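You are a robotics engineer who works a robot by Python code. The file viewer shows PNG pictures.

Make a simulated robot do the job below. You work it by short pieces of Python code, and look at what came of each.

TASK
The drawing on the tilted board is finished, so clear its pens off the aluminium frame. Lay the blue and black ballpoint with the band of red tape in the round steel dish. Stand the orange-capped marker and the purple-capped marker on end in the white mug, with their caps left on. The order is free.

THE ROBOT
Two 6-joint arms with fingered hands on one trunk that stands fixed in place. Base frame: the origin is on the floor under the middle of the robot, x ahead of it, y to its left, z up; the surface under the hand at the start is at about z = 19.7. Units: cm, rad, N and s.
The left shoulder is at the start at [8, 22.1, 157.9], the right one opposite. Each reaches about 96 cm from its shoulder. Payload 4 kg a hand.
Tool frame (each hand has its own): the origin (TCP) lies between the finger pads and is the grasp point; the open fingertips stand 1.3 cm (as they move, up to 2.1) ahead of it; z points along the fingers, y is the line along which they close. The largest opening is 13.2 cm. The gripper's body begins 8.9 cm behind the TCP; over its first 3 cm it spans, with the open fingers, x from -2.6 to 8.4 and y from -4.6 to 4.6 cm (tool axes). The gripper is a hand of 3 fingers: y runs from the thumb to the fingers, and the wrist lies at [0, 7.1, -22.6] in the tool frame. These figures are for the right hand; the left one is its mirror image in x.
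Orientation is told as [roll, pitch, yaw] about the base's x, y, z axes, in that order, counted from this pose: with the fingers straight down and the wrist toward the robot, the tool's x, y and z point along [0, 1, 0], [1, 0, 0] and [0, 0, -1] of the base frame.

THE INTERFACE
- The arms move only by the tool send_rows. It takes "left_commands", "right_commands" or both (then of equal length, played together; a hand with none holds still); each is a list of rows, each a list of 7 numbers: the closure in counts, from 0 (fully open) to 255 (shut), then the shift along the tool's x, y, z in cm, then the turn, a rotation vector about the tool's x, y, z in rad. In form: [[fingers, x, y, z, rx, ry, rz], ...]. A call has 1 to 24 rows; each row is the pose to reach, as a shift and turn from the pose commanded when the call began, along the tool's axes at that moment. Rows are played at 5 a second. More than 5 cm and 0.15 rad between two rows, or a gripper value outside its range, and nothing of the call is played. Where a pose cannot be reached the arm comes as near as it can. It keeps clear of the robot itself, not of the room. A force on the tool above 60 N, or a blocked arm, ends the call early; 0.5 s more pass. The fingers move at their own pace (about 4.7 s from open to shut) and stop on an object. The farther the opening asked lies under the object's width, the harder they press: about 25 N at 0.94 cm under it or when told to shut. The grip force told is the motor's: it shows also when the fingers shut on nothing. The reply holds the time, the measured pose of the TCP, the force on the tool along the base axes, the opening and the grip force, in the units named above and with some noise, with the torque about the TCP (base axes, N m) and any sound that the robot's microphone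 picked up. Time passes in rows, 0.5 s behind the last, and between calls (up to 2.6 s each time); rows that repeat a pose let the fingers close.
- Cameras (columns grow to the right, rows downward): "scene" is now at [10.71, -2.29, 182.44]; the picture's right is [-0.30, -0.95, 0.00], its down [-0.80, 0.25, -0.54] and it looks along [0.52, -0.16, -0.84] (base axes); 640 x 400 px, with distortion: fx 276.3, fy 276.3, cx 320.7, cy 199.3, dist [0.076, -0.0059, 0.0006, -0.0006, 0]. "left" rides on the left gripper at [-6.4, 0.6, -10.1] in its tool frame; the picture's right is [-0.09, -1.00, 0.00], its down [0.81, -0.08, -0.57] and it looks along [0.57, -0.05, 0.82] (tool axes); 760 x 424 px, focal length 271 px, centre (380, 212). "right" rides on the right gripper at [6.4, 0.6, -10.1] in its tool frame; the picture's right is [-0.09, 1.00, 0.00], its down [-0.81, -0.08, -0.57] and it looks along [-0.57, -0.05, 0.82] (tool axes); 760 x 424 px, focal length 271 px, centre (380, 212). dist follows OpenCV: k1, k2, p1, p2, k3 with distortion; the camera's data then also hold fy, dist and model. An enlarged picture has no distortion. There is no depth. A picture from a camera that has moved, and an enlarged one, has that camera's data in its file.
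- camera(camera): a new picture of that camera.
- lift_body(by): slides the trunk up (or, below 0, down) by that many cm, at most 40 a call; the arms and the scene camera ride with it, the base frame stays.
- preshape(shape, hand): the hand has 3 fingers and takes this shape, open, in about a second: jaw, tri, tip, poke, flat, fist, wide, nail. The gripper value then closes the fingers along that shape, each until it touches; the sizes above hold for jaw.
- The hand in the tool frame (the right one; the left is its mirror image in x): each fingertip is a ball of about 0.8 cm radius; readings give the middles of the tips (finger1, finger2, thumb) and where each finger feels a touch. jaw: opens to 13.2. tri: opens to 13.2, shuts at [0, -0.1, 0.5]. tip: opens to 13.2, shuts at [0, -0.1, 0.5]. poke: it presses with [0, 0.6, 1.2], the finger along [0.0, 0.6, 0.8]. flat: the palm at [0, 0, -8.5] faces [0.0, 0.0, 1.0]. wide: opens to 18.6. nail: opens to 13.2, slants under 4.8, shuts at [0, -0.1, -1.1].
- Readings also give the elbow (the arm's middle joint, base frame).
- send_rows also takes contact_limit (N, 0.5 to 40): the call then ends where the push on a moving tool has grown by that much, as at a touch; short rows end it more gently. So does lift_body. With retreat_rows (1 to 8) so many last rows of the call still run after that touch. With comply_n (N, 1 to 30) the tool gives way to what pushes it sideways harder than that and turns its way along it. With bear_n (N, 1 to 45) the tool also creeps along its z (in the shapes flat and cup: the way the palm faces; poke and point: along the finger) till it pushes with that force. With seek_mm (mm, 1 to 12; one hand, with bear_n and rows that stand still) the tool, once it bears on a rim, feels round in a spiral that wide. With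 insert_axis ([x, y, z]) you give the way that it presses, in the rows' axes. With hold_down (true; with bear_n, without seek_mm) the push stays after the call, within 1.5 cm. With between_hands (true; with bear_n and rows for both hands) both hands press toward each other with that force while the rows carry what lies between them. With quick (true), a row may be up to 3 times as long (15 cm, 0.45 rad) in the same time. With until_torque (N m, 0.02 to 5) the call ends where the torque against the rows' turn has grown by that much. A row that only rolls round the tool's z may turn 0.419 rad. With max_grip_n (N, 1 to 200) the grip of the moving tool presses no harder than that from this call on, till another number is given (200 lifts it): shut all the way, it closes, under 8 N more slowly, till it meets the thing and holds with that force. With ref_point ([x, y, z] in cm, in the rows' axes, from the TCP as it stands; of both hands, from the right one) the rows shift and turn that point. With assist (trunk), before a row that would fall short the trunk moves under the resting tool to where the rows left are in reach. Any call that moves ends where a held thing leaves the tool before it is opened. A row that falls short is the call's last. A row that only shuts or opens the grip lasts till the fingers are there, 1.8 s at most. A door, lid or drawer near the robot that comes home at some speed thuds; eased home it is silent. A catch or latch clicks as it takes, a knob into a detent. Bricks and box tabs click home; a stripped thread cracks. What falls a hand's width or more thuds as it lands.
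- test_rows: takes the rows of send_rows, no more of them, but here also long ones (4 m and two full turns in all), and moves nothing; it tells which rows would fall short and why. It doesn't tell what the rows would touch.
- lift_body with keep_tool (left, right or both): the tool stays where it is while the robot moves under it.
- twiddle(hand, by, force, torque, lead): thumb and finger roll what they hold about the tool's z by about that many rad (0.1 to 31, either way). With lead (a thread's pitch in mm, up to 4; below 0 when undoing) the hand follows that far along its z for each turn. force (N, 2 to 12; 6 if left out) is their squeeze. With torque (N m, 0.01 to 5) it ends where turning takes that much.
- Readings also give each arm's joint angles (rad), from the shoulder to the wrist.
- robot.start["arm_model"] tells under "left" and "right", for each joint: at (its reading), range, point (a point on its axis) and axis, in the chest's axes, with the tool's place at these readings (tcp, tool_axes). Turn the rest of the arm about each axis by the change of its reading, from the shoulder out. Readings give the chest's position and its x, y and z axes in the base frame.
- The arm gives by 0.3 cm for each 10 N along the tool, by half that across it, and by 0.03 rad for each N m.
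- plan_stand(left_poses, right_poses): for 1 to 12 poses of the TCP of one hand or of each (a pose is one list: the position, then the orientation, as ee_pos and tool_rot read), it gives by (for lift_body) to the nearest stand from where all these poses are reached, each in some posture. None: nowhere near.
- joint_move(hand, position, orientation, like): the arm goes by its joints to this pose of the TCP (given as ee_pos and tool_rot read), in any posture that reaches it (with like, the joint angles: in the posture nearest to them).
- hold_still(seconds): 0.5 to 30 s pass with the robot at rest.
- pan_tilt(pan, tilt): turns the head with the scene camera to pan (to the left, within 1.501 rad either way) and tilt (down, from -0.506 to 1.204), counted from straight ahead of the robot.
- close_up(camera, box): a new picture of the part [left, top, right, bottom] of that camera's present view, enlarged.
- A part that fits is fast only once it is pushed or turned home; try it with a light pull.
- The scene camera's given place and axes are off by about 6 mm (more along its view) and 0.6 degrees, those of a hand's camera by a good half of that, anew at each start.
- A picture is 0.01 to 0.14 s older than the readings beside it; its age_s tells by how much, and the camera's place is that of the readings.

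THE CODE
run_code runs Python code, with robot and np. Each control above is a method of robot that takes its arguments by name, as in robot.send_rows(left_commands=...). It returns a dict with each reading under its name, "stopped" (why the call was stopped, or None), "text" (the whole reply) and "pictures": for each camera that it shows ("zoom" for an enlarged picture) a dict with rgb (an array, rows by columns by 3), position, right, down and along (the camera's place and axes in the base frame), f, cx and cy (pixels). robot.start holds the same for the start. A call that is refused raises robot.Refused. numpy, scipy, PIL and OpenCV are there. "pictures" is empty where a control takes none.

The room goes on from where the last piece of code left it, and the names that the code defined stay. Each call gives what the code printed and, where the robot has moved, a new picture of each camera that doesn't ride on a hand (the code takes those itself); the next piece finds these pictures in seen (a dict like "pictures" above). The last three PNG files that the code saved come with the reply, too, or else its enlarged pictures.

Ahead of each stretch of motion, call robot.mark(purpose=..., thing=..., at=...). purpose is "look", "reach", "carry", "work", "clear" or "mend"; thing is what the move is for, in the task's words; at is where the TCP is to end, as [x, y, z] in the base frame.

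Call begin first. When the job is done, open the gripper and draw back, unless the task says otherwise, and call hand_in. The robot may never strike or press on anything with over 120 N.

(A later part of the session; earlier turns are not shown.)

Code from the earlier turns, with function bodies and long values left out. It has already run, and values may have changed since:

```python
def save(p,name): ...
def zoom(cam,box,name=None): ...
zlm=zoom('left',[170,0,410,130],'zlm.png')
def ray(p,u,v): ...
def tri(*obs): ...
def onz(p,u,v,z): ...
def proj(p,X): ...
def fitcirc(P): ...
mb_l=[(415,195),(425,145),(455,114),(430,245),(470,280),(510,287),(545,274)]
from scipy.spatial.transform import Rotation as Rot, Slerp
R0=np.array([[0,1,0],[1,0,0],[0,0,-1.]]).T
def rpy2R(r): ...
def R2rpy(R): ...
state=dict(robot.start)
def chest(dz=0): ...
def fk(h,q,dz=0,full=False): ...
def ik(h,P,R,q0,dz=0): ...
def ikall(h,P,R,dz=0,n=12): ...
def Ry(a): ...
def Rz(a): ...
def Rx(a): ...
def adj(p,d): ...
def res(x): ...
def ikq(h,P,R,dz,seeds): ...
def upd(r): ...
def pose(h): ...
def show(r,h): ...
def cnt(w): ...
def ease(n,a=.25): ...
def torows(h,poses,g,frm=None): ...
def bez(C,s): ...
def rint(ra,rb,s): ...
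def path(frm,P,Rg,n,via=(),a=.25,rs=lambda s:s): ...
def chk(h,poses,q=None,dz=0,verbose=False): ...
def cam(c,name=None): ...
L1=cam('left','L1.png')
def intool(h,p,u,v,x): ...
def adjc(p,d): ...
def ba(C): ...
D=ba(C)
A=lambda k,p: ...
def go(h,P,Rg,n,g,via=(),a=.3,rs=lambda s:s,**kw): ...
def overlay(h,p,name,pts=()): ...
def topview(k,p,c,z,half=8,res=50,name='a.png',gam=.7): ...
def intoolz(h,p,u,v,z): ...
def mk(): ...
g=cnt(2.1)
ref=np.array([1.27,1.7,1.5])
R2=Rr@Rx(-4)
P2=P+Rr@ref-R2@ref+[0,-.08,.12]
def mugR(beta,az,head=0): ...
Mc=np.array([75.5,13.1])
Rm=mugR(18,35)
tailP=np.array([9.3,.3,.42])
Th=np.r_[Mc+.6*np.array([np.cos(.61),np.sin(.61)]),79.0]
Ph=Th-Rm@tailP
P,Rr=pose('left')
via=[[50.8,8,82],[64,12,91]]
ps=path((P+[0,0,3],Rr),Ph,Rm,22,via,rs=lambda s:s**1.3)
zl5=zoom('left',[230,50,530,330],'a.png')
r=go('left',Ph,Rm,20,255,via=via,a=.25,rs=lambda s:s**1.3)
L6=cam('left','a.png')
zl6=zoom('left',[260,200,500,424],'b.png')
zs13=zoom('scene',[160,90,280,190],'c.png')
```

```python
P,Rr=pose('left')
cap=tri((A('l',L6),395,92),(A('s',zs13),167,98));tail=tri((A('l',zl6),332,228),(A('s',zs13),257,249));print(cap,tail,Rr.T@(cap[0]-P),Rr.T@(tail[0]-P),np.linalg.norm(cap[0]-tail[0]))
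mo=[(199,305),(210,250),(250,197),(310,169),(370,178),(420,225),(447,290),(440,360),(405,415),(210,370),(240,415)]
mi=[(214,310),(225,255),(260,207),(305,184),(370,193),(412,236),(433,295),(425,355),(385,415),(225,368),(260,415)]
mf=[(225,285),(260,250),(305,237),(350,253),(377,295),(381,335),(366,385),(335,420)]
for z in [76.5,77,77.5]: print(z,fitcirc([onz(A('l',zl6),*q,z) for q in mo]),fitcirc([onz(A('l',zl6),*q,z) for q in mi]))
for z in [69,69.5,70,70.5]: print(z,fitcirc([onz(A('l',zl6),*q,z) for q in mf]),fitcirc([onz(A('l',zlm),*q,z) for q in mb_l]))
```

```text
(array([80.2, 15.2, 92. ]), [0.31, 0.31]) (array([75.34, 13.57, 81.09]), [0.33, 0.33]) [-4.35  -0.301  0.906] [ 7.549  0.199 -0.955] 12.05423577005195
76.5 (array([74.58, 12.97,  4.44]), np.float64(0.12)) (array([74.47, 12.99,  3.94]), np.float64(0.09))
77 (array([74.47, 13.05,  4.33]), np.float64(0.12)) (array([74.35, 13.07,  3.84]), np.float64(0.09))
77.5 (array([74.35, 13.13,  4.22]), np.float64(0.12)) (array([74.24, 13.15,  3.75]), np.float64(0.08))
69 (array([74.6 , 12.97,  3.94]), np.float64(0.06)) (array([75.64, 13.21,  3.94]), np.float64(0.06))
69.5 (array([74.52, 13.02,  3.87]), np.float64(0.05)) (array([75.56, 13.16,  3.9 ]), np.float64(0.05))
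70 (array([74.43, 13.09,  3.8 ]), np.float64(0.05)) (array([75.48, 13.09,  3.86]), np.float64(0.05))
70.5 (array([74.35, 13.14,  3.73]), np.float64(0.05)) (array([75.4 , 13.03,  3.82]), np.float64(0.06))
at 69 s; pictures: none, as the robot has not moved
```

```python
D['l'][:3]+=.4*np.array([0,-.57,.82])
print(intoolz('left',L6,355,319,.5),intoolz('left',L6,395,92,.45))
print(fitcirc([onz(A('l',zl6),*q,76.5) for q in mo]))
Mc=np.array([75.0,13.0]);tailP=np.array([9.3,.7,.5]);capP=np.array([-4.4,-.05,.45])
P,Rr=pose('left');ax=Rr@(capP-tailP);ax/=np.linalg.norm(ax);print('axis',ax,np.degrees(np.arccos(ax[2])),np.degrees(np.arctan2(ax[1],ax[0])),'tail',P+Rr@tailP)
def tailgoal(ax,zt,gap=.2):
    h=ax[:2]/np.linalg.norm(ax[:2]);tb=np.linalg.norm(ax[:2])/ax[2]
    off=3.95-.62/ax[2]-gap-tb*(76.5-69.5);print('offset',off);return np.r_[Mc+h*off,zt]
Pt=tailgoal(ax,71.3)-Rr@tailP;print(Pt)
r=go('left',Pt,Rr,8,255)
L7=cam('left','a.png');zl7=zoom('left',[260,200,500,424],'b.png');zs14=zoom('scene',[160,110,280,200],'c.png')
```

```text
[9.29 0.5  0.5 ] [-4.23 -0.37  0.45]
(array([74.94, 12.99,  4.41]), np.float64(0.13))
axis [0.254 0.124 0.959] 16.43318840104911 26.05290734028254 tail [76.274 13.751 78.963]
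offset 1.0389757636073678
[77.859 14.426 80.387]
t 71.5 stopped None
  left ee_pos [77.91, 14.26, 80.4]
  left tool_rot [-1.306, 0.173, 1.618]
  left wrist_force [0.0, 0.3, -0.5]
  left gripper_width 0.75
  left gripper_force 6.0
  left fingertips [[-1.25, 1.12, 0.47], [1.22, 1.28, 0.62], [0.09, -1.23, 0.38]]
  left joint angles [-0.017, 0.257, 0.0, 1.435, 1.288, -0.702, 0.597]
  ['left_touch: [[-1.11, 0.56, 0.49], [1.19, 0.69, 0.61], [-0.04, -0.57, 0.51]]', "left joints allow a turn about the tool's z of: [4.887, -1.047]"]
at 71 s; pictures: scene, a.png, b.png, c.png
```

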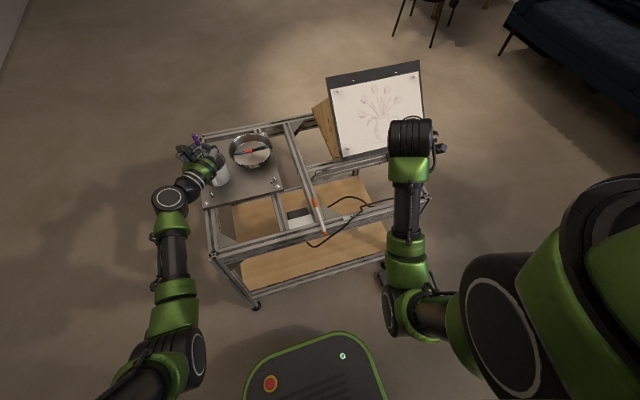

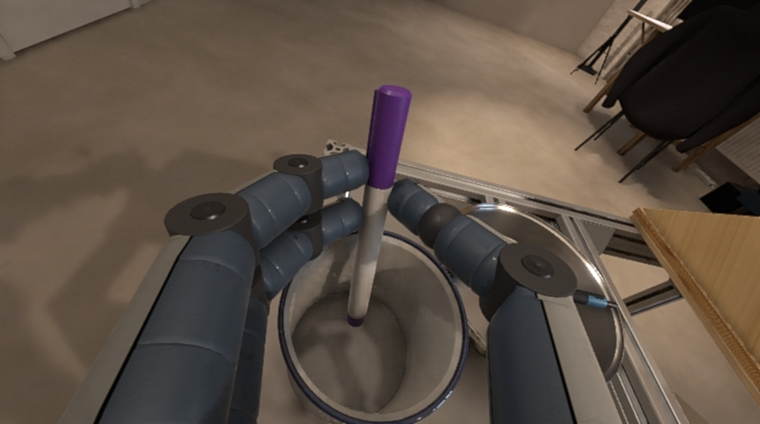

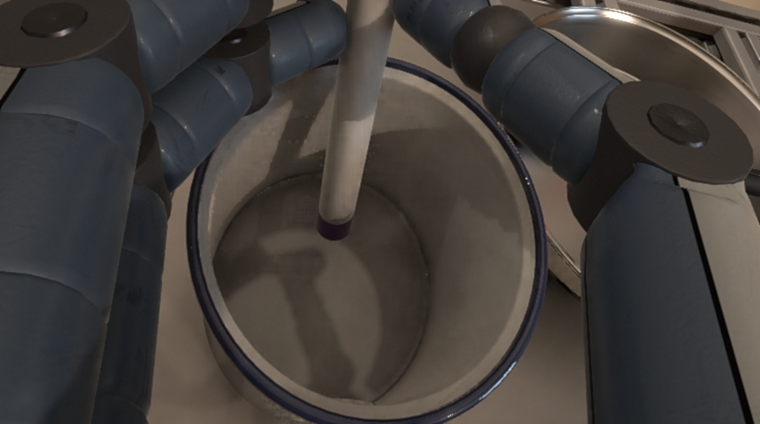

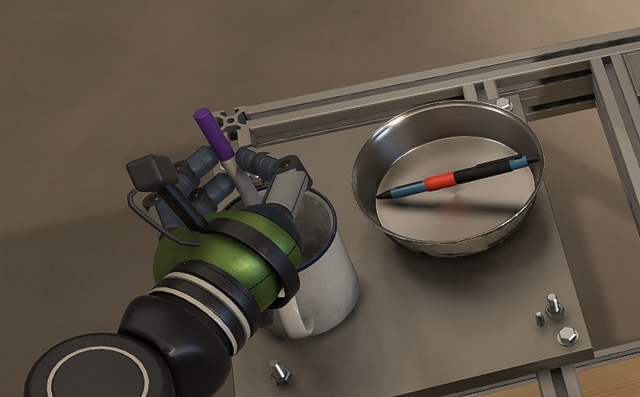

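```python
mo7=[(187,240),(198,170),(320,62),(390,58),(450,85),(510,140),(542,215),(547,280),(525,350),(480,400),(430,422),(290,410),(230,355),(198,295)]
mf7=[(218,245),(245,205),(300,175),(370,187),(410,225),(429,285),(420,345),(380,398)]
for z in [76,76.5,77]: print(z,fitcirc([onz(A('l',zl7),*q,z) for q in mo7]))
for z in [69,69.5,70]: print(z,fitcirc([onz(A('l',zl7),*q,z) for q in mf7]))
P,Rr=pose('left')
r=go('left',[P[0]+.1,P[1]+.15,79.1],Rr,4,255,contact_limit=2)
zl8=zoom('left',[260,200,500,424],'b.png')
```

```text
76 (array([75.2 , 12.82,  4.63]), np.float64(0.1))
76.5 (array([75.01, 12.94,  4.45]), np.float64(0.09))
77 (array([74.81, 13.06,  4.27]), np.float64(0.09))
69 (array([74.9 , 13.02,  3.95]), np.float64(0.02))
69.5 (array([74.78, 13.09,  3.85]), np.float64(0.02))
70 (array([74.66, 13.16,  3.75]), np.float64(0.02))
t 72.8 stopped None
  left ee_pos [77.83, 14.46, 79.13]
  left tool_rot [-1.304, 0.173, 1.618]
  left wrist_force [0.3, 0.6, -0.2]
  left gripper_width 0.75
  left gripper_force 6.2
  left fingertips [[-1.25, 1.12, 0.47], [1.22, 1.28, 0.62], [0.09, -1.23, 0.38]]
  left joint angles [-0.012, 0.257, 0.0, 1.401, 1.33, -0.696, 0.545]
  ['left_touch: [[-1.12, 0.55, 0.5], [1.21, 0.73, 0.66], [0.01, -0.54, 0.46]]', "left joints allow a turn about the tool's z of: [4.887, -1.047]"]
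at 73 s; pictures: scene, b.png
```

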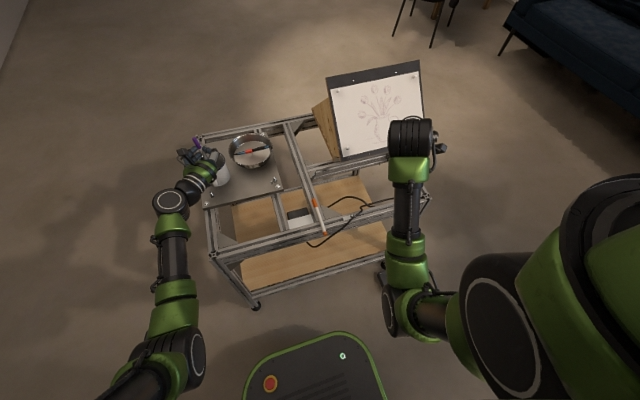

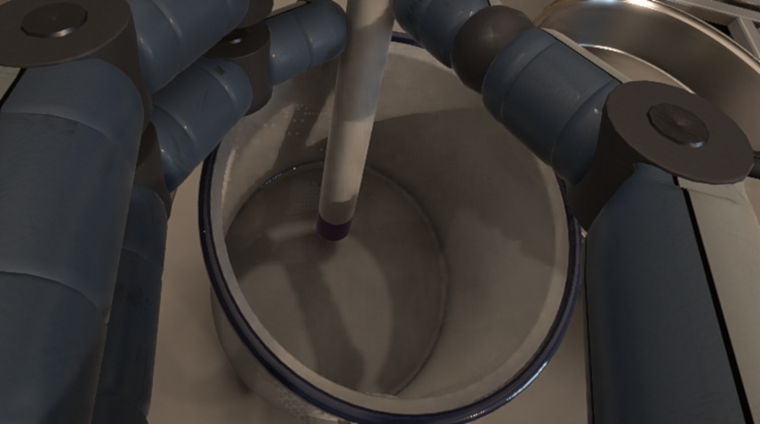

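```python
robot.mark(purpose='clear',thing='purple-capped marker',at=[72.0,14.0,81.5])
r=upd(robot.send_rows(left_commands=[[cnt(2.3),0,0,0,0,0,0]]*2));show(r,'left')
L9=cam('left','a.png');zs15=zoom('scene',[160,110,280,200],'c.png');zo2=zoom('scene',[280,185,360,240],'b.png')
```

```text
t 74.2 stopped None
  left ee_pos [77.85, 14.44, 79.15]
  left tool_rot [-1.306, 0.173, 1.618]
  left wrist_force [0.5, 0.7, -0.1]
  left gripper_width 2.15
  left gripper_force 0.1
  left fingertips [[-1.19, 1.93, 0.56], [1.22, 2.01, 0.58], [0.02, -2.0, 0.45]]
  left joint angles [-0.012, 0.257, 0.0, 1.401, 1.328, -0.696, 0.545]
  ["left joints allow a turn about the tool's z of: [4.887, -1.047]"]
at 74 s; pictures: scene, a.png, c.png, b.png
```

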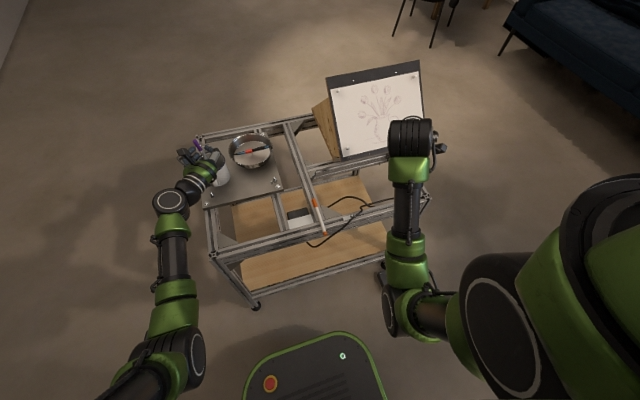

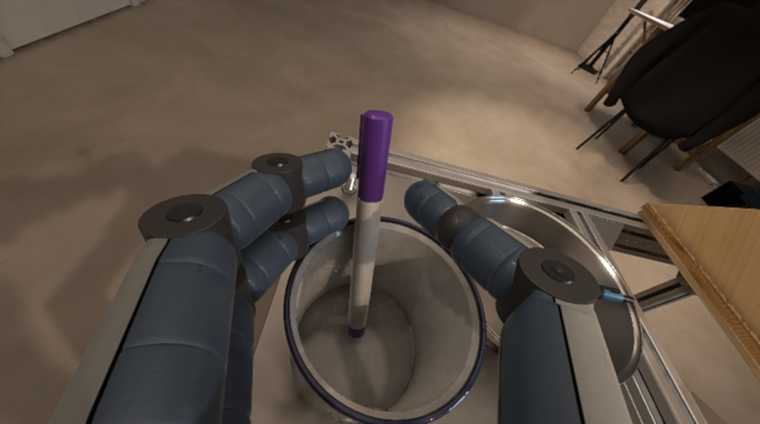

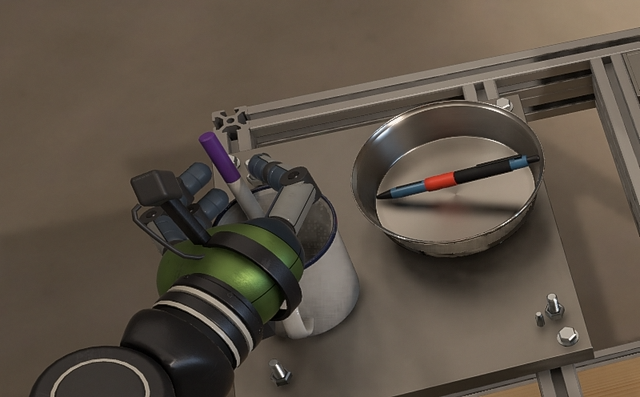

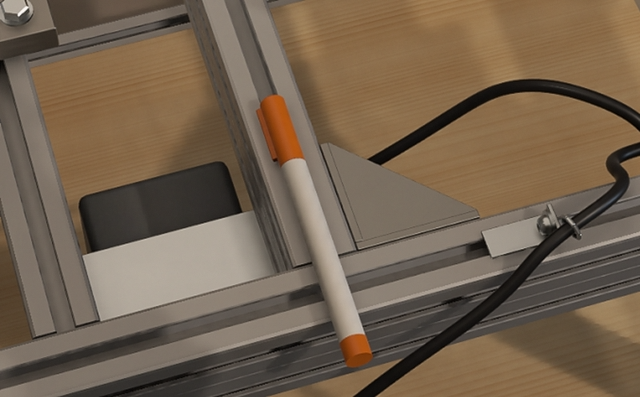

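```python
topview('s',zo2,[52,-15],67.3,name='a.png');topview('s',zo2,[52,-15],67.9,name='b.png');topview('l',L1,[52,-15],67.05,name='c.png')
```

```text
at 74 s; pictures: a.png, b.png, c.png
```

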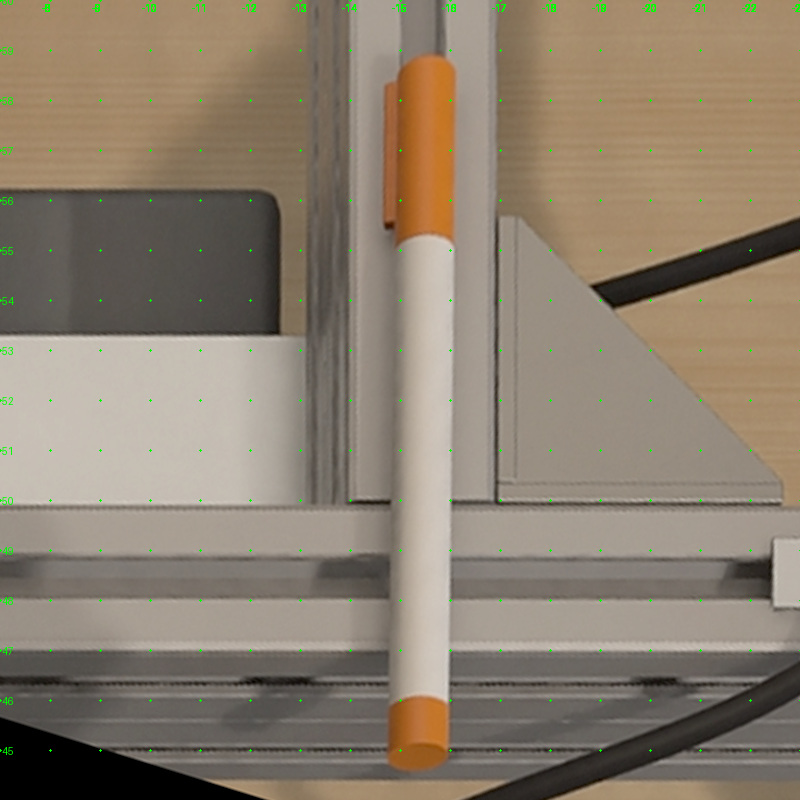

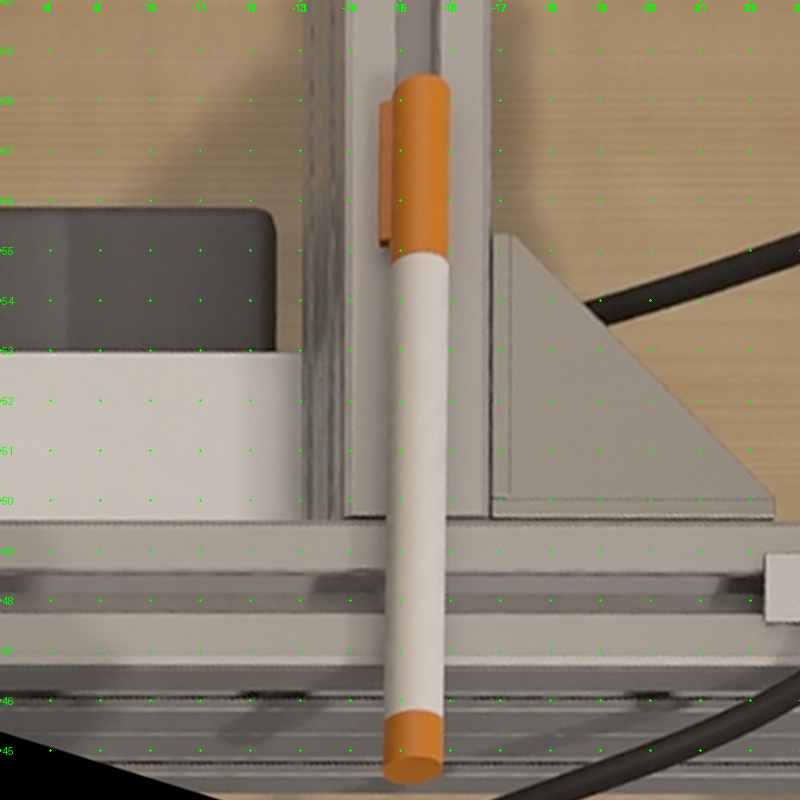

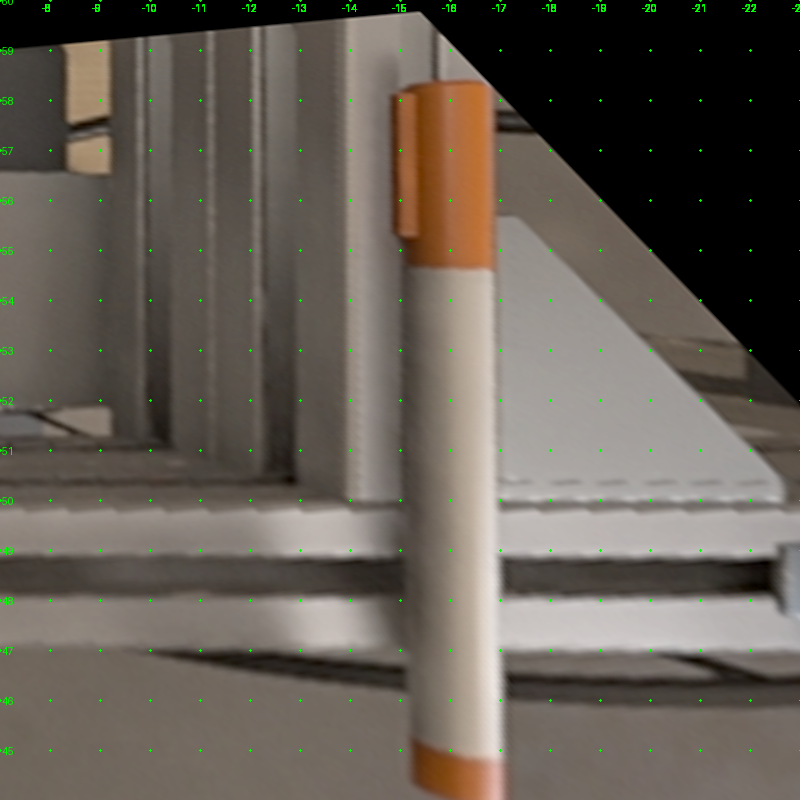

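```python
Ro=Rz(89.3)@R0@Rx(20)
Po=np.array([53.5,-17.0,68.15])-Ro@np.array([0,-2.15,.42]);print(Po,Po+Ro@np.array([0,2.05,.55]))
P,Rr=pose('left');Ppre=Po+[0,.3,3.3]
via=[P+[-8,0,3],[58,4,85],[53.5,-13.5,78]]
ps=path((P,Rr),Ppre,Ro,22,via,a=.3,rs=lambda s:s*s*(3-2*s));print(chk('left',ps))
t=robot.test_rows(left_commands=torows('left',ps,cnt(2.6)))['text'];print(t)
if 'fall short' not in t:
    robot.mark(purpose='reach',thing='orange-capped marker',at=[float(v) for v in Po.round(1)])
    r=upd(robot.send_rows(left_commands=torows('left',ps,cnt(2.6))));show(r,'left')
    zl10=zoom('left',[230,30,530,310]);P,Rr=pose('left')
    overlay('left',zl10,'a.png');topview('l',zl10,[52,-15],67.03,name='b.png');topview('l',zl10,[52,-15],67.62,name='c.png')
    print([ (P+Rr@np.array(t)).round(2) for t in state['left_fingertips']])
```

```text
[ 53.526 -14.836  67.809] [ 53.548 -13.098  66.591]
maxerr 0.0 min [-0.451  0.085  0.     1.383  0.773 -1.386  0.534] max [-0.015  0.363  0.     1.947  1.337 -0.691  2.032] maxstep 0.17
[-0.451  0.363  0.     1.417  0.946 -1.313  1.986]
every row is in reach
left fingertips at the last pose, as now bent (base frame): [[54.7, -12.8, 69.9], [52.3, -12.7, 69.8], [53.5, -16.4, 71.3]]
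t 79.1 stopped None
  left ee_pos [53.5, -14.43, 70.97]
  left tool_rot [-0.001, 0.346, 1.555]
  left wrist_force [-0.5, 0.5, 0.1]
  left gripper_width 2.42
  left gripper_force 0.0
  left fingertips [[-1.26, 2.07, 0.49], [1.23, 2.11, 0.64], [0.02, -2.18, 0.42]]
  left joint angles [-0.452, 0.347, 0.0, 1.443, 0.942, -1.319, 1.99]
  ["left joints allow a turn about the tool's z of: [1.222, -0.873]"]
[array([ 54.79, -12.67,  69.81]), array([ 52.3 , -12.64,  69.65]), array([ 53.45, -16.62,  71.31])]
at 79 s; pictures: scene, a.png, b.png, c.png
```

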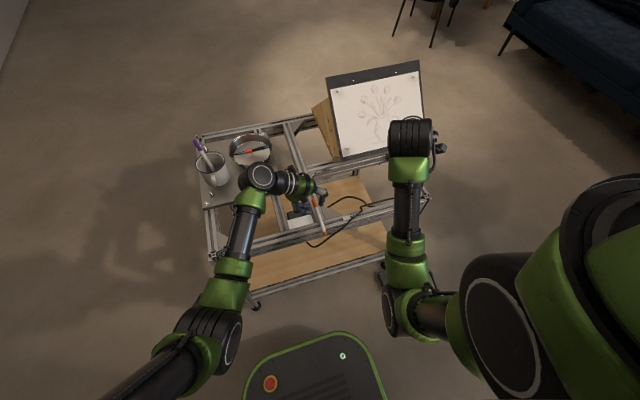

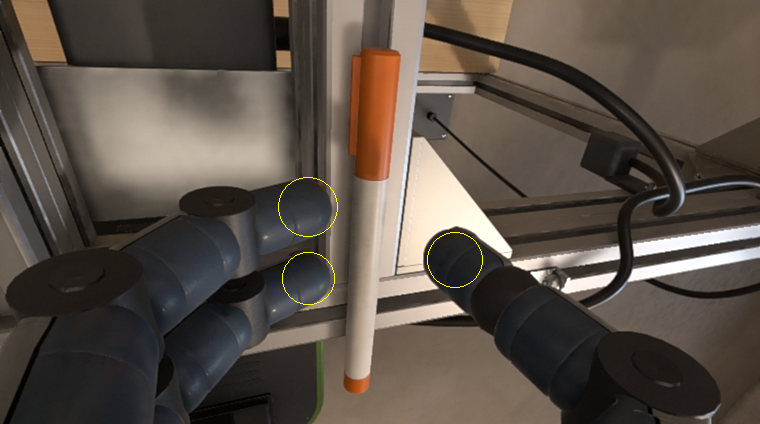

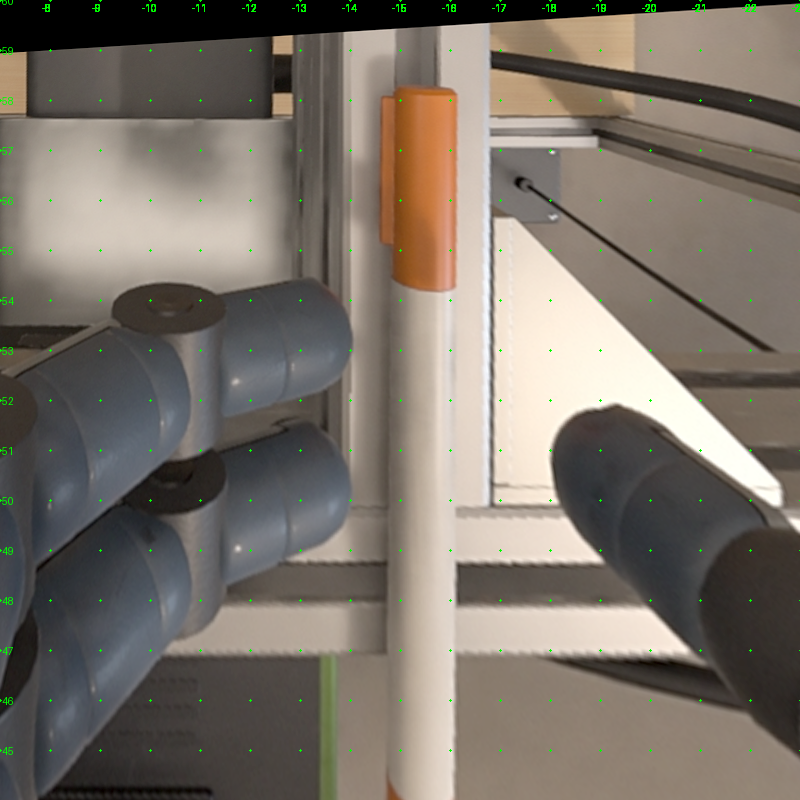

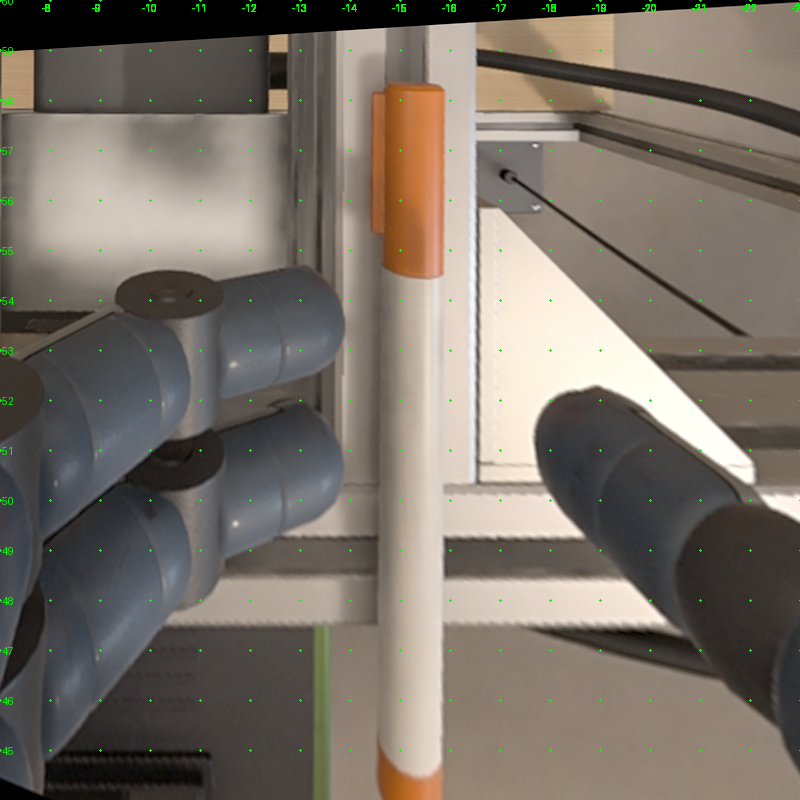

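```python
P,Rr=pose('left');g=cnt(2.6)
ps=[(P+[0,-min(.27,.1*(i+1)),-z],Rr) for i,z in enumerate([.5,1,1.5,2,2.3,2.55,2.8,3.0,3.2,3.4,3.55])]
r=upd(robot.send_rows(left_commands=torows('left',ps,g),contact_limit=2.5));show(r,'left')
zl11=zoom('left',[230,50,530,330]);P,Rr=pose('left');overlay('left',zl11,'a.png');topview('l',zl11,[52,-15],67.03,name='b.png')
print([ (P+Rr@np.array(t)).round(2) for t in state['left_fingertips']],r.get('left_touch'))
```

```text
t 81.6 stopped None
  left ee_pos [53.52, -14.65, 67.65]
  left tool_rot [0.001, 0.346, 1.555]
  left wrist_force [-0.3, -0.3, -0.9]
  left gripper_width 2.42
  left gripper_force 0.0
  left fingertips [[-1.26, 2.07, 0.49], [1.23, 2.11, 0.64], [0.02, -2.18, 0.42]]
  left joint angles [-0.456, 0.347, 0.0, 1.347, 0.965, -1.26, 1.908]
  ["left joints allow a turn about the tool's z of: [1.396, -0.873]"]
[array([ 54.81, -12.89,  66.49]), array([ 52.32, -12.86,  66.33]), array([ 53.46, -16.84,  67.99])] None
at 82 s; pictures: scene, a.png, b.png
```

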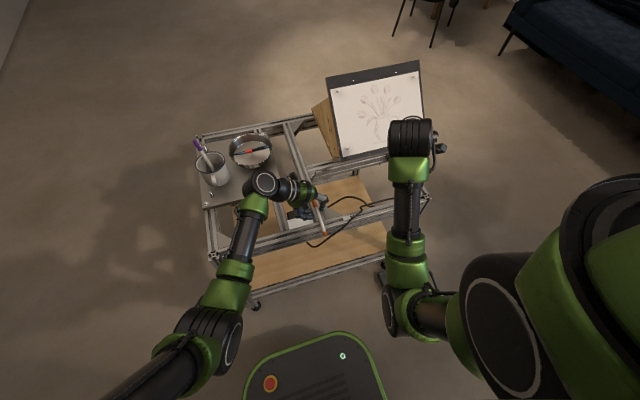

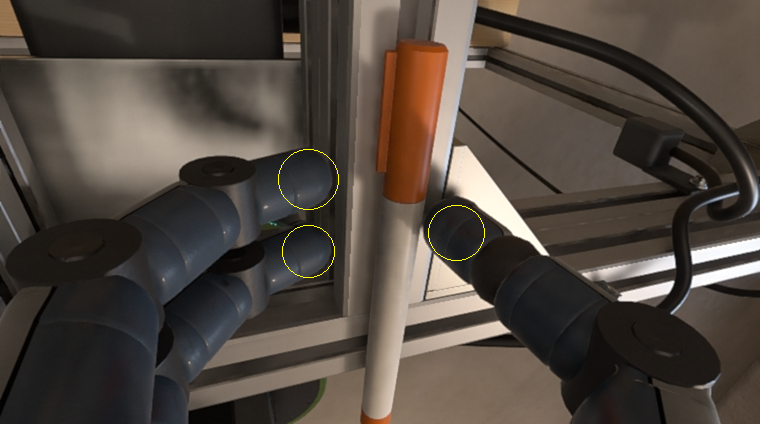

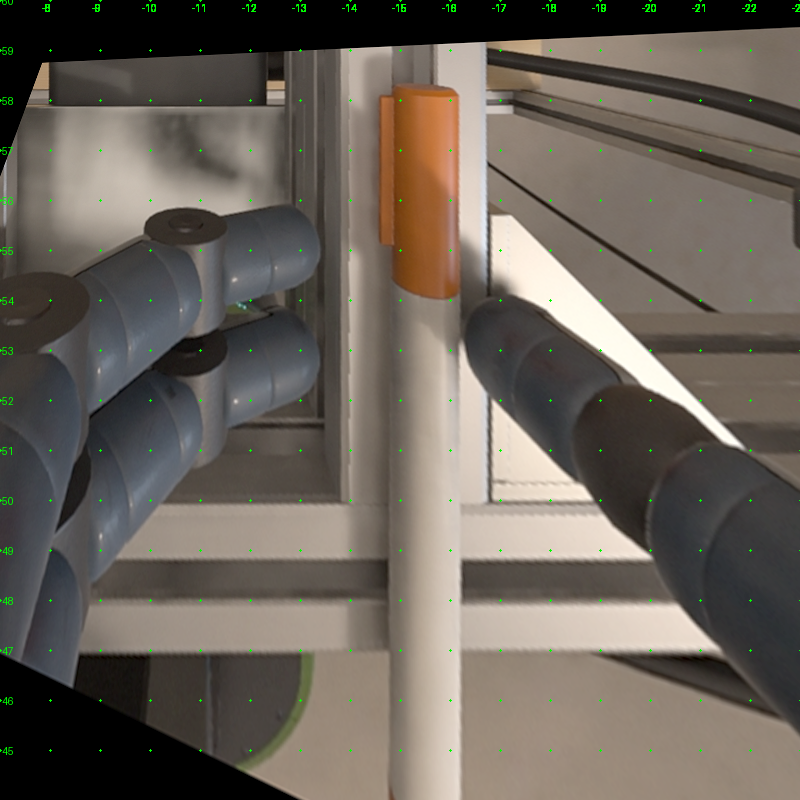

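```python
P,Rr=pose('left');Pq=P.copy()
st=[(2.6,.05,.2),(2.6,.2,.28),(2.15,.3,.32),(2.15,.42,.36),(1.75,.5,.4),(1.75,.55,.42)]
r=upd(robot.send_rows(left_commands=torows('left',[(P+[0,y,z],Rr) for w,y,z in st],[cnt(w) for w,y,z in st]),contact_limit=5));show(r,'left')
zl12=zoom('left',[230,50,530,330]);P,Rr=pose('left');overlay('left',zl12,'a.png');topview('l',zl12,[52,-15],67.6,name='b.png')
print([ (P+Rr@np.array(t)).round(2) for t in state['left_fingertips']],r.get('left_touch'))
```

```text
t 83.8 stopped None
  left ee_pos [53.48, -14.14, 67.82]
  left tool_rot [0.001, 0.346, 1.555]
  left wrist_force [-0.5, -0.1, -0.2]
  left gripper_width 1.89
  left gripper_force 0.1
  left fingertips [[-1.24, 1.51, 0.42], [1.23, 1.56, 0.4], [0.02, -1.42, 0.2]]
  left joint angles [-0.449, 0.339, 0.0, 1.368, 0.963, -1.274, 1.915]
  ["left joints allow a turn about the tool's z of: [1.396, -0.873]"]
[array([ 54.74, -12.88,  66.91]), array([ 52.27, -12.79,  66.92]), array([ 53.44, -15.54,  68.11])] None
at 84 s; pictures: scene, a.png, b.png
```

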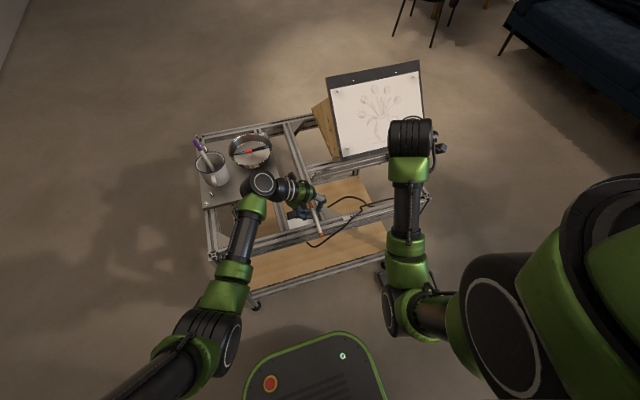

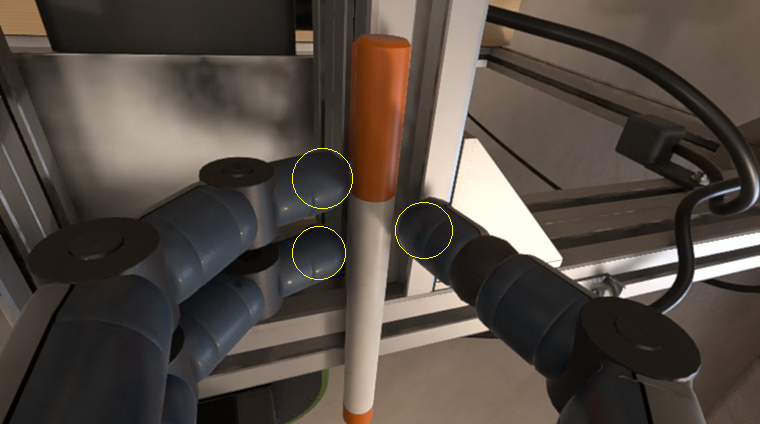

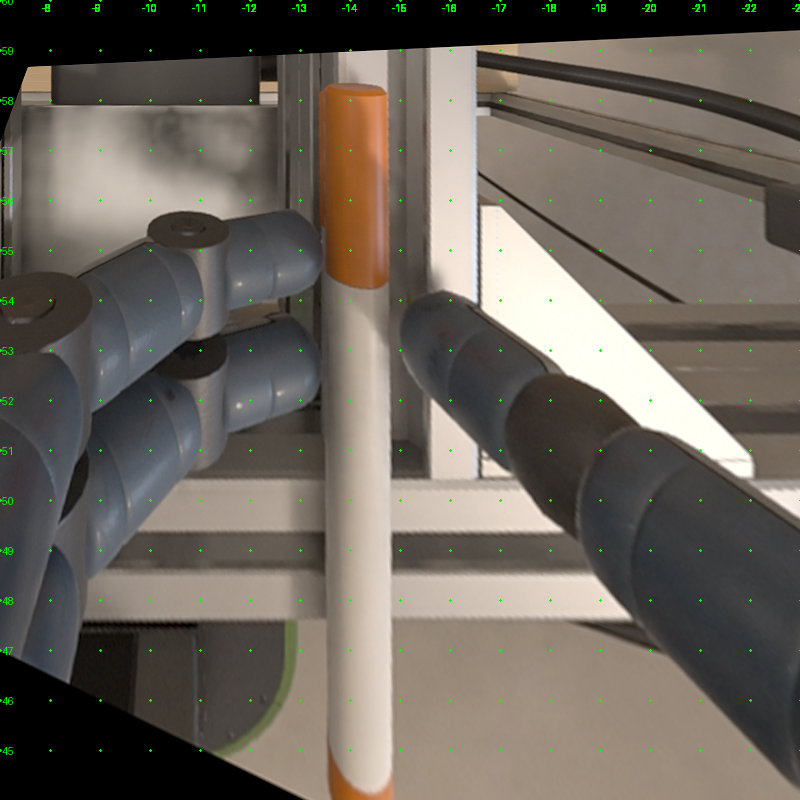

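```python
r=upd(robot.send_rows(left_commands=[[255,0,0,0,0,0,0]]*3,max_grip_n=6));show(r,'left')
print(r.get('left_touch'))
zl13=zoom('left',[230,50,530,330],'a.png');zs16=zoom('scene',[170,120,270,195],'b.png')
```

```text
t 85.5 stopped None
  left ee_pos [53.46, -14.11, 67.85]
  left tool_rot [0.001, 0.346, 1.555]
  left wrist_force [0.7, 0.7, 0.0]
  left gripper_width 0.78
  left gripper_force 6.0
  left fingertips [[-1.14, 1.19, 0.49], [1.22, 1.09, 0.52], [-0.02, -1.39, 0.5]]
  left joint angles [-0.449, 0.339, 0.0, 1.37, 0.963, -1.274, 1.916]
  ['left_touch: [[-1.22, 0.63, 0.53], [1.17, 0.44, 0.44], [0.01, -0.52, 0.21]]', "left joints allow a turn about the tool's z of: [1.396, -0.873]"]
[[-1.22, 0.63, 0.53], [1.17, 0.44, 0.44], [0.01, -0.52, 0.21]]
at 86 s; pictures: scene, a.png, b.png
```

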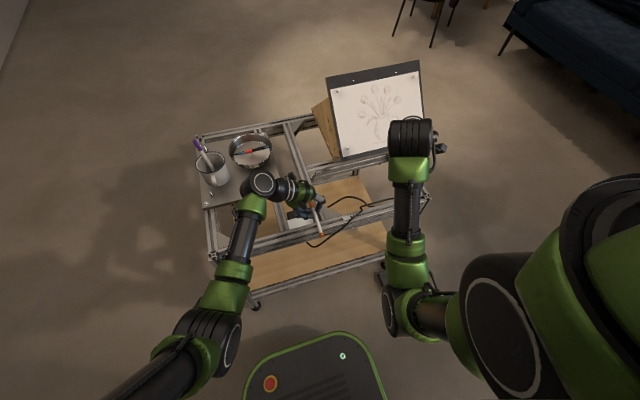

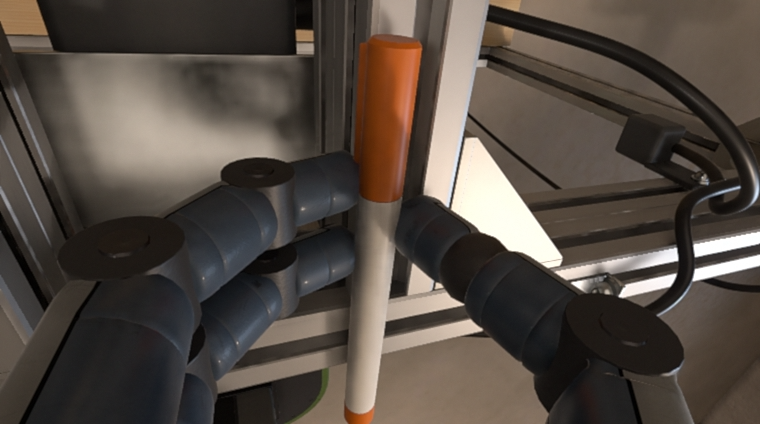

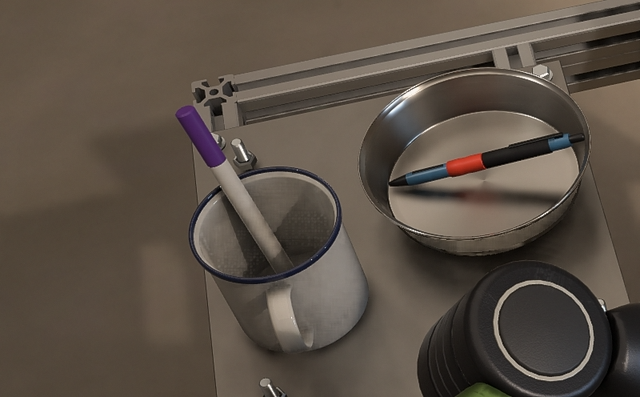

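```python
print(intoolz('left',zl13,359,412,.42),intoolz('left',zl13,396,44,.42))
tailO=np.array([8.85,0,.42]);Rm2=mugR(17,-70,-10)
axO=-Rm2[:,0];Ph2=tailgoal(axO,79.0)-Rm2@tailO;print(Ph2)
P,Rr=pose('left');via=[[53.5,-14,82],[64,4,92]]
ps=[(P+[0,0,z],Rr) for z in [.3,.8,1.6,2.4]]
s_=np.interp(np.arange(1,21),[0,3,14,17,19,20],[0,.1,.8,.94,.993,1])
ps+=[(bez([P+[0,0,2.4],*via,Ph2],s),rint(Rr,Rm2,s**1.3)) for s in s_]
print(chk('left',ps));print(np.array([p+r_@tailO for p,r_ in ps]).round(1)[::2])
t=robot.test_rows(left_commands=torows('left',ps,255))['text'];print(t)
if 'fall short' not in t:
    robot.mark(purpose='carry',thing='orange-capped marker',at=[float(v) for v in (Ph2-[0,0,9.2]).round(1)])
    r=upd(robot.send_rows(left_commands=torows('left',ps,255)));show(r,'left')
    L14=cam('left','a.png');zs17=zoom('scene',[160,90,280,190],'c.png')
```

```text
[ 9.31 -0.16  0.42] [-4.67 -0.09  0.42]
offset 0.9615563407673453
[75.805  9.737 87.527]
maxerr 0.0 min [-0.449  0.255  0.     1.347  0.73  -1.467  0.507] max [-0.038  0.357  0.     1.935  0.99  -1.029  2.001] maxstep 0.15
[-0.038  0.281  0.     1.619  0.99  -1.029  0.507]
[[ 44.6 -14.1  67.8]
 [ 44.6 -14.1  69.1]
 [ 44.7 -14.   70.9]
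 [ 45.  -13.5  72.7]
 [ 46.4 -11.4  75.6]
 [ 49.   -8.2  77.9]
 [ 52.6  -4.2  79.5]
 [ 57.1   0.2  80.5]
 [ 62.4   4.6  80.8]
 [ 67.6   8.1  80.4]
 [ 72.2  10.7  79.7]
 [ 75.   11.9  79.1]]
every row is in reach
left fingertips at the last pose, as now bent (base frame): [[76.7, 10.5, 88.9], [76.4, 11.0, 86.6], [75.9, 8.5, 87.1]]
t 90.7 stopped None
  left ee_pos [75.74, 9.77, 87.53]
  left tool_rot [-1.409, -0.251, 1.358]
  left wrist_force [0.2, 0.7, -0.2]
  left gripper_width 0.79
  left gripper_force 6.0
  left fingertips [[-1.21, 1.15, 0.54], [1.22, 1.09, 0.52], [-0.02, -1.39, 0.5]]
  left joint angles [-0.037, 0.269, 0.0, 1.649, 0.983, -1.038, 0.524]
  ['left_touch: [[-1.25, 0.54, 0.41], [1.28, 0.5, 0.3], [-0.06, -0.58, 0.18]]', "left joints allow a turn about the tool's z of: [4.189, -1.571]"]
at 91 s; pictures: scene, a.png, c.png
```

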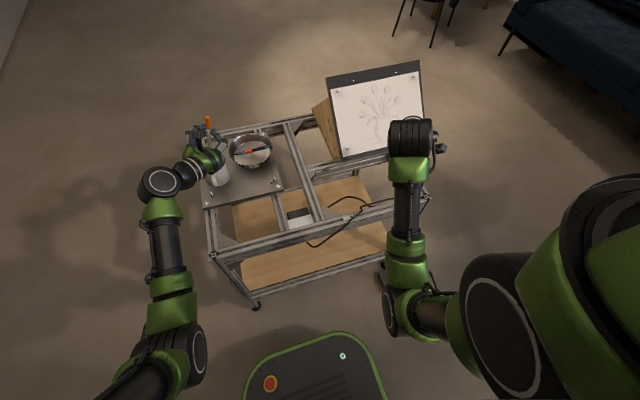

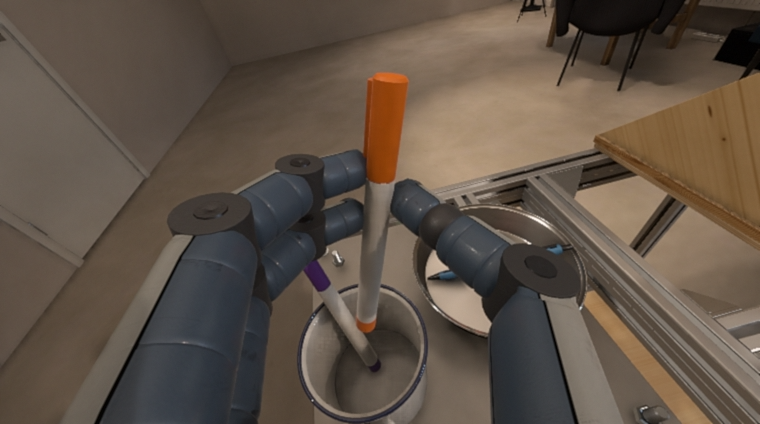

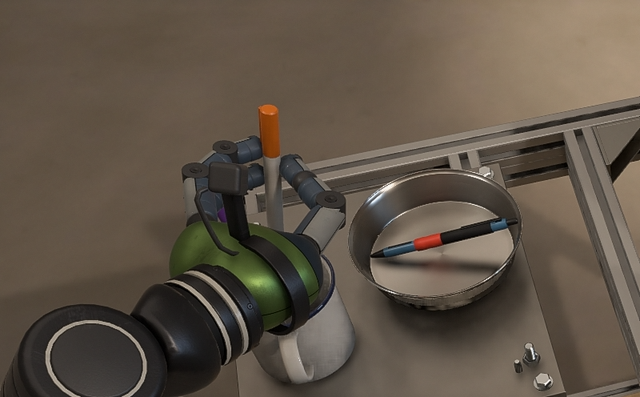

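```python
q=A('l',L14);P,Rr=pose('left')
m14=[(297,360),(308,320),(335,293),(385,286),(415,305),(428,345),(420,385),(395,412),(355,422),(318,407),(302,385)]
print(fitcirc([onz(q,*u,76.5) for u in m14]),'purple tail',onz(q,376,368,69.4))
for z in [.42,.2,0]: tt=intoolz('left',L14,366,325,z);print(tt,P+Rr@tt)
print('purple cap edge',tri((q,323,287),(A('s',zs16),218,160)))
zoom('left',[280,255,450,424],'a.png');
```

```text
(array([74.97, 12.97,  4.45]), np.float64(0.1)) purple tail [75.38 13.14 69.4 ]
[ 9.56 -0.03  0.42] [75.132 12.286 78.318]
[ 9.21 -0.01  0.2 ] [74.959 12.247 78.691]
[ 8.9 -0.   0. ] [74.799 12.205 79.021]
purple cap edge (array([76.52, 14.11, 81.57]), [0.08, 0.08])
at 91 s; pictures: a.png
```

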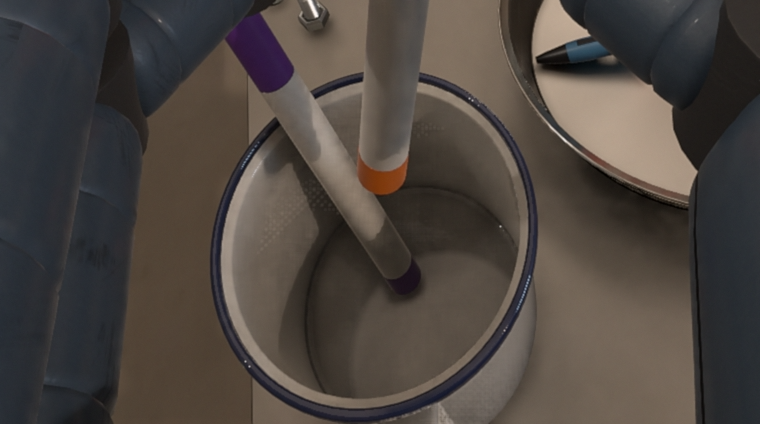

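```python
tailO=np.array([8.9,0,.03]);capO=np.array([-4.75,-.08,.45])
a0=Rr@(capO-tailO);a0/=np.linalg.norm(a0);a1=-mugR(14.5,-60)[:,0];c=np.cross(a0,a1)
Rn=Rot.from_rotvec(c/np.linalg.norm(c)*np.arcsin(np.linalg.norm(c))).as_matrix()@Rr
Pn=np.array([75.1,11.6,69.6])-Rn@tailO;print(a0,a1,Pn,Rn[:,2])
r=go('left',Pn,Rn,18,255,via=[[Pn[0],Pn[1],83]],a=.15,rs=lambda s:min(1,2*s),contact_limit=2)
L15=cam('left','a.png');zoom('left',[260,200,500,424],'b.png');zoom('scene',[160,110,280,200],'c.png');
```

```text
[ 0.134 -0.284  0.949] [ 0.125 -0.217  0.968] [75.928  9.772 78.271] [ 0.976 -0.173 -0.133]
t 95.3 stopped None
  left ee_pos [76.06, 9.77, 78.33]
  left tool_rot [-1.437, -0.185, 1.37]
  left wrist_force [0.3, -0.1, -0.4]
  left gripper_width 0.79
  left gripper_force 6.3
  left fingertips [[-1.21, 1.15, 0.54], [1.22, 1.09, 0.52], [-0.02, -1.39, 0.5]]
  left joint angles [-0.033, 0.246, 0.0, 1.381, 1.237, -0.885, 0.201]
  ['left_touch: [[-1.21, 0.59, 0.35], [1.25, 0.52, 0.31], [0.05, -0.58, 0.2]]', "left joints allow a turn about the tool's z of: [4.189, -1.396]"]
at 95 s; pictures: scene, a.png, b.png, c.png
```

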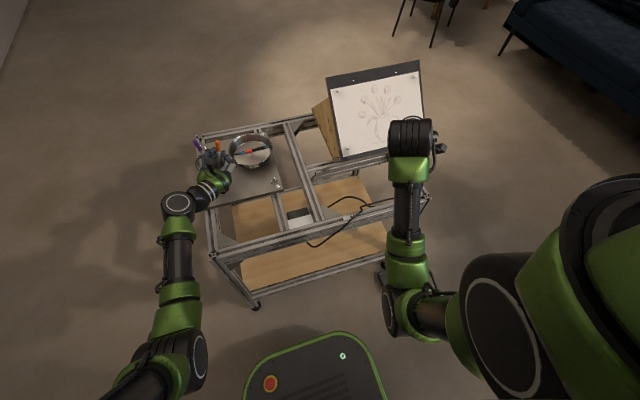

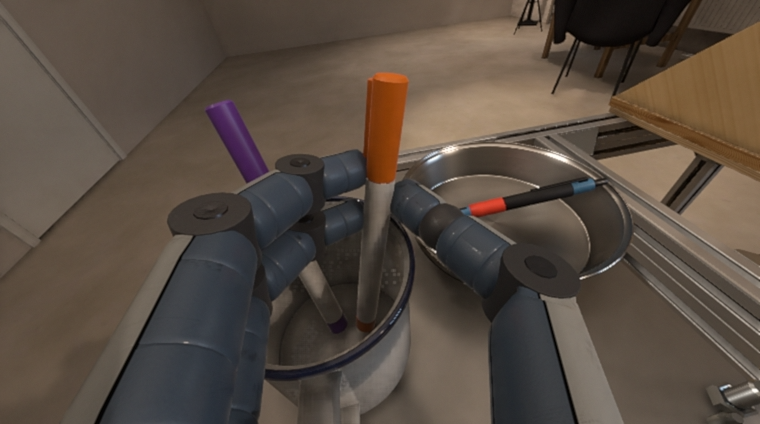

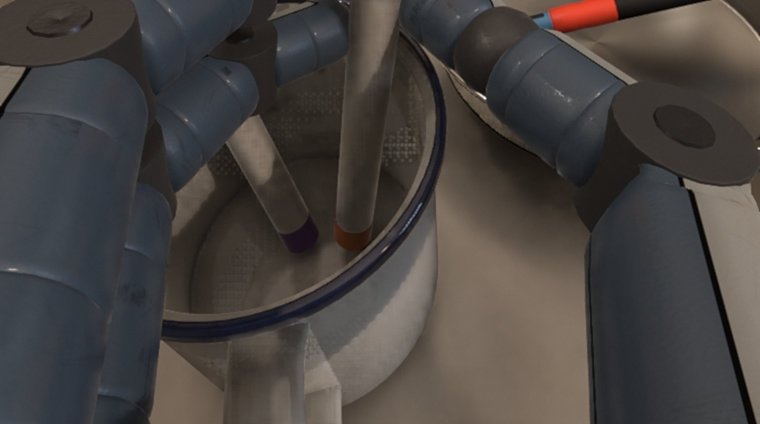

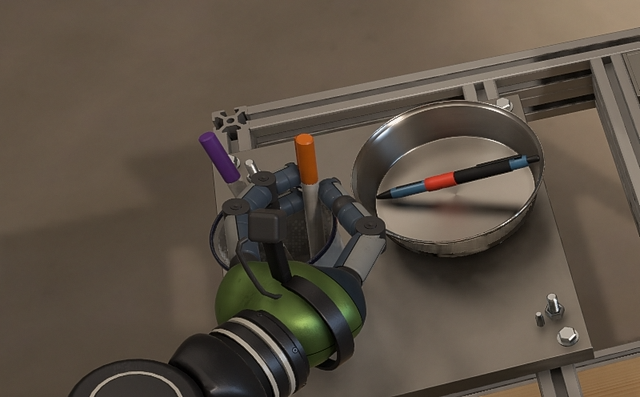

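```python
robot.mark(purpose='clear',thing='orange-capped marker',at=[60.0,15.0,88.0])
r=upd(robot.send_rows(left_commands=[[cnt(3.0),0,0,0,0,0,0]]*2));show(r,'left')
L16=cam('left','a.png');zoom('scene',[160,110,280,200],'c.png');
```

```text
t 97.0 stopped None
  left ee_pos [76.04, 9.73, 78.29]
  left tool_rot [-1.437, -0.185, 1.37]
  left wrist_force [-0.1, 0.0, -0.8]
  left gripper_width 2.87
  left gripper_force 0.1
  left fingertips [[-1.21, 2.29, 0.61], [1.19, 2.22, 0.62], [0.04, -2.43, 0.37]]
  left joint angles [-0.035, 0.246, 0.0, 1.381, 1.237, -0.883, 0.201]
  ["left joints allow a turn about the tool's z of: [4.189, -1.396]"]
at 97 s; pictures: scene, a.png, c.png
```

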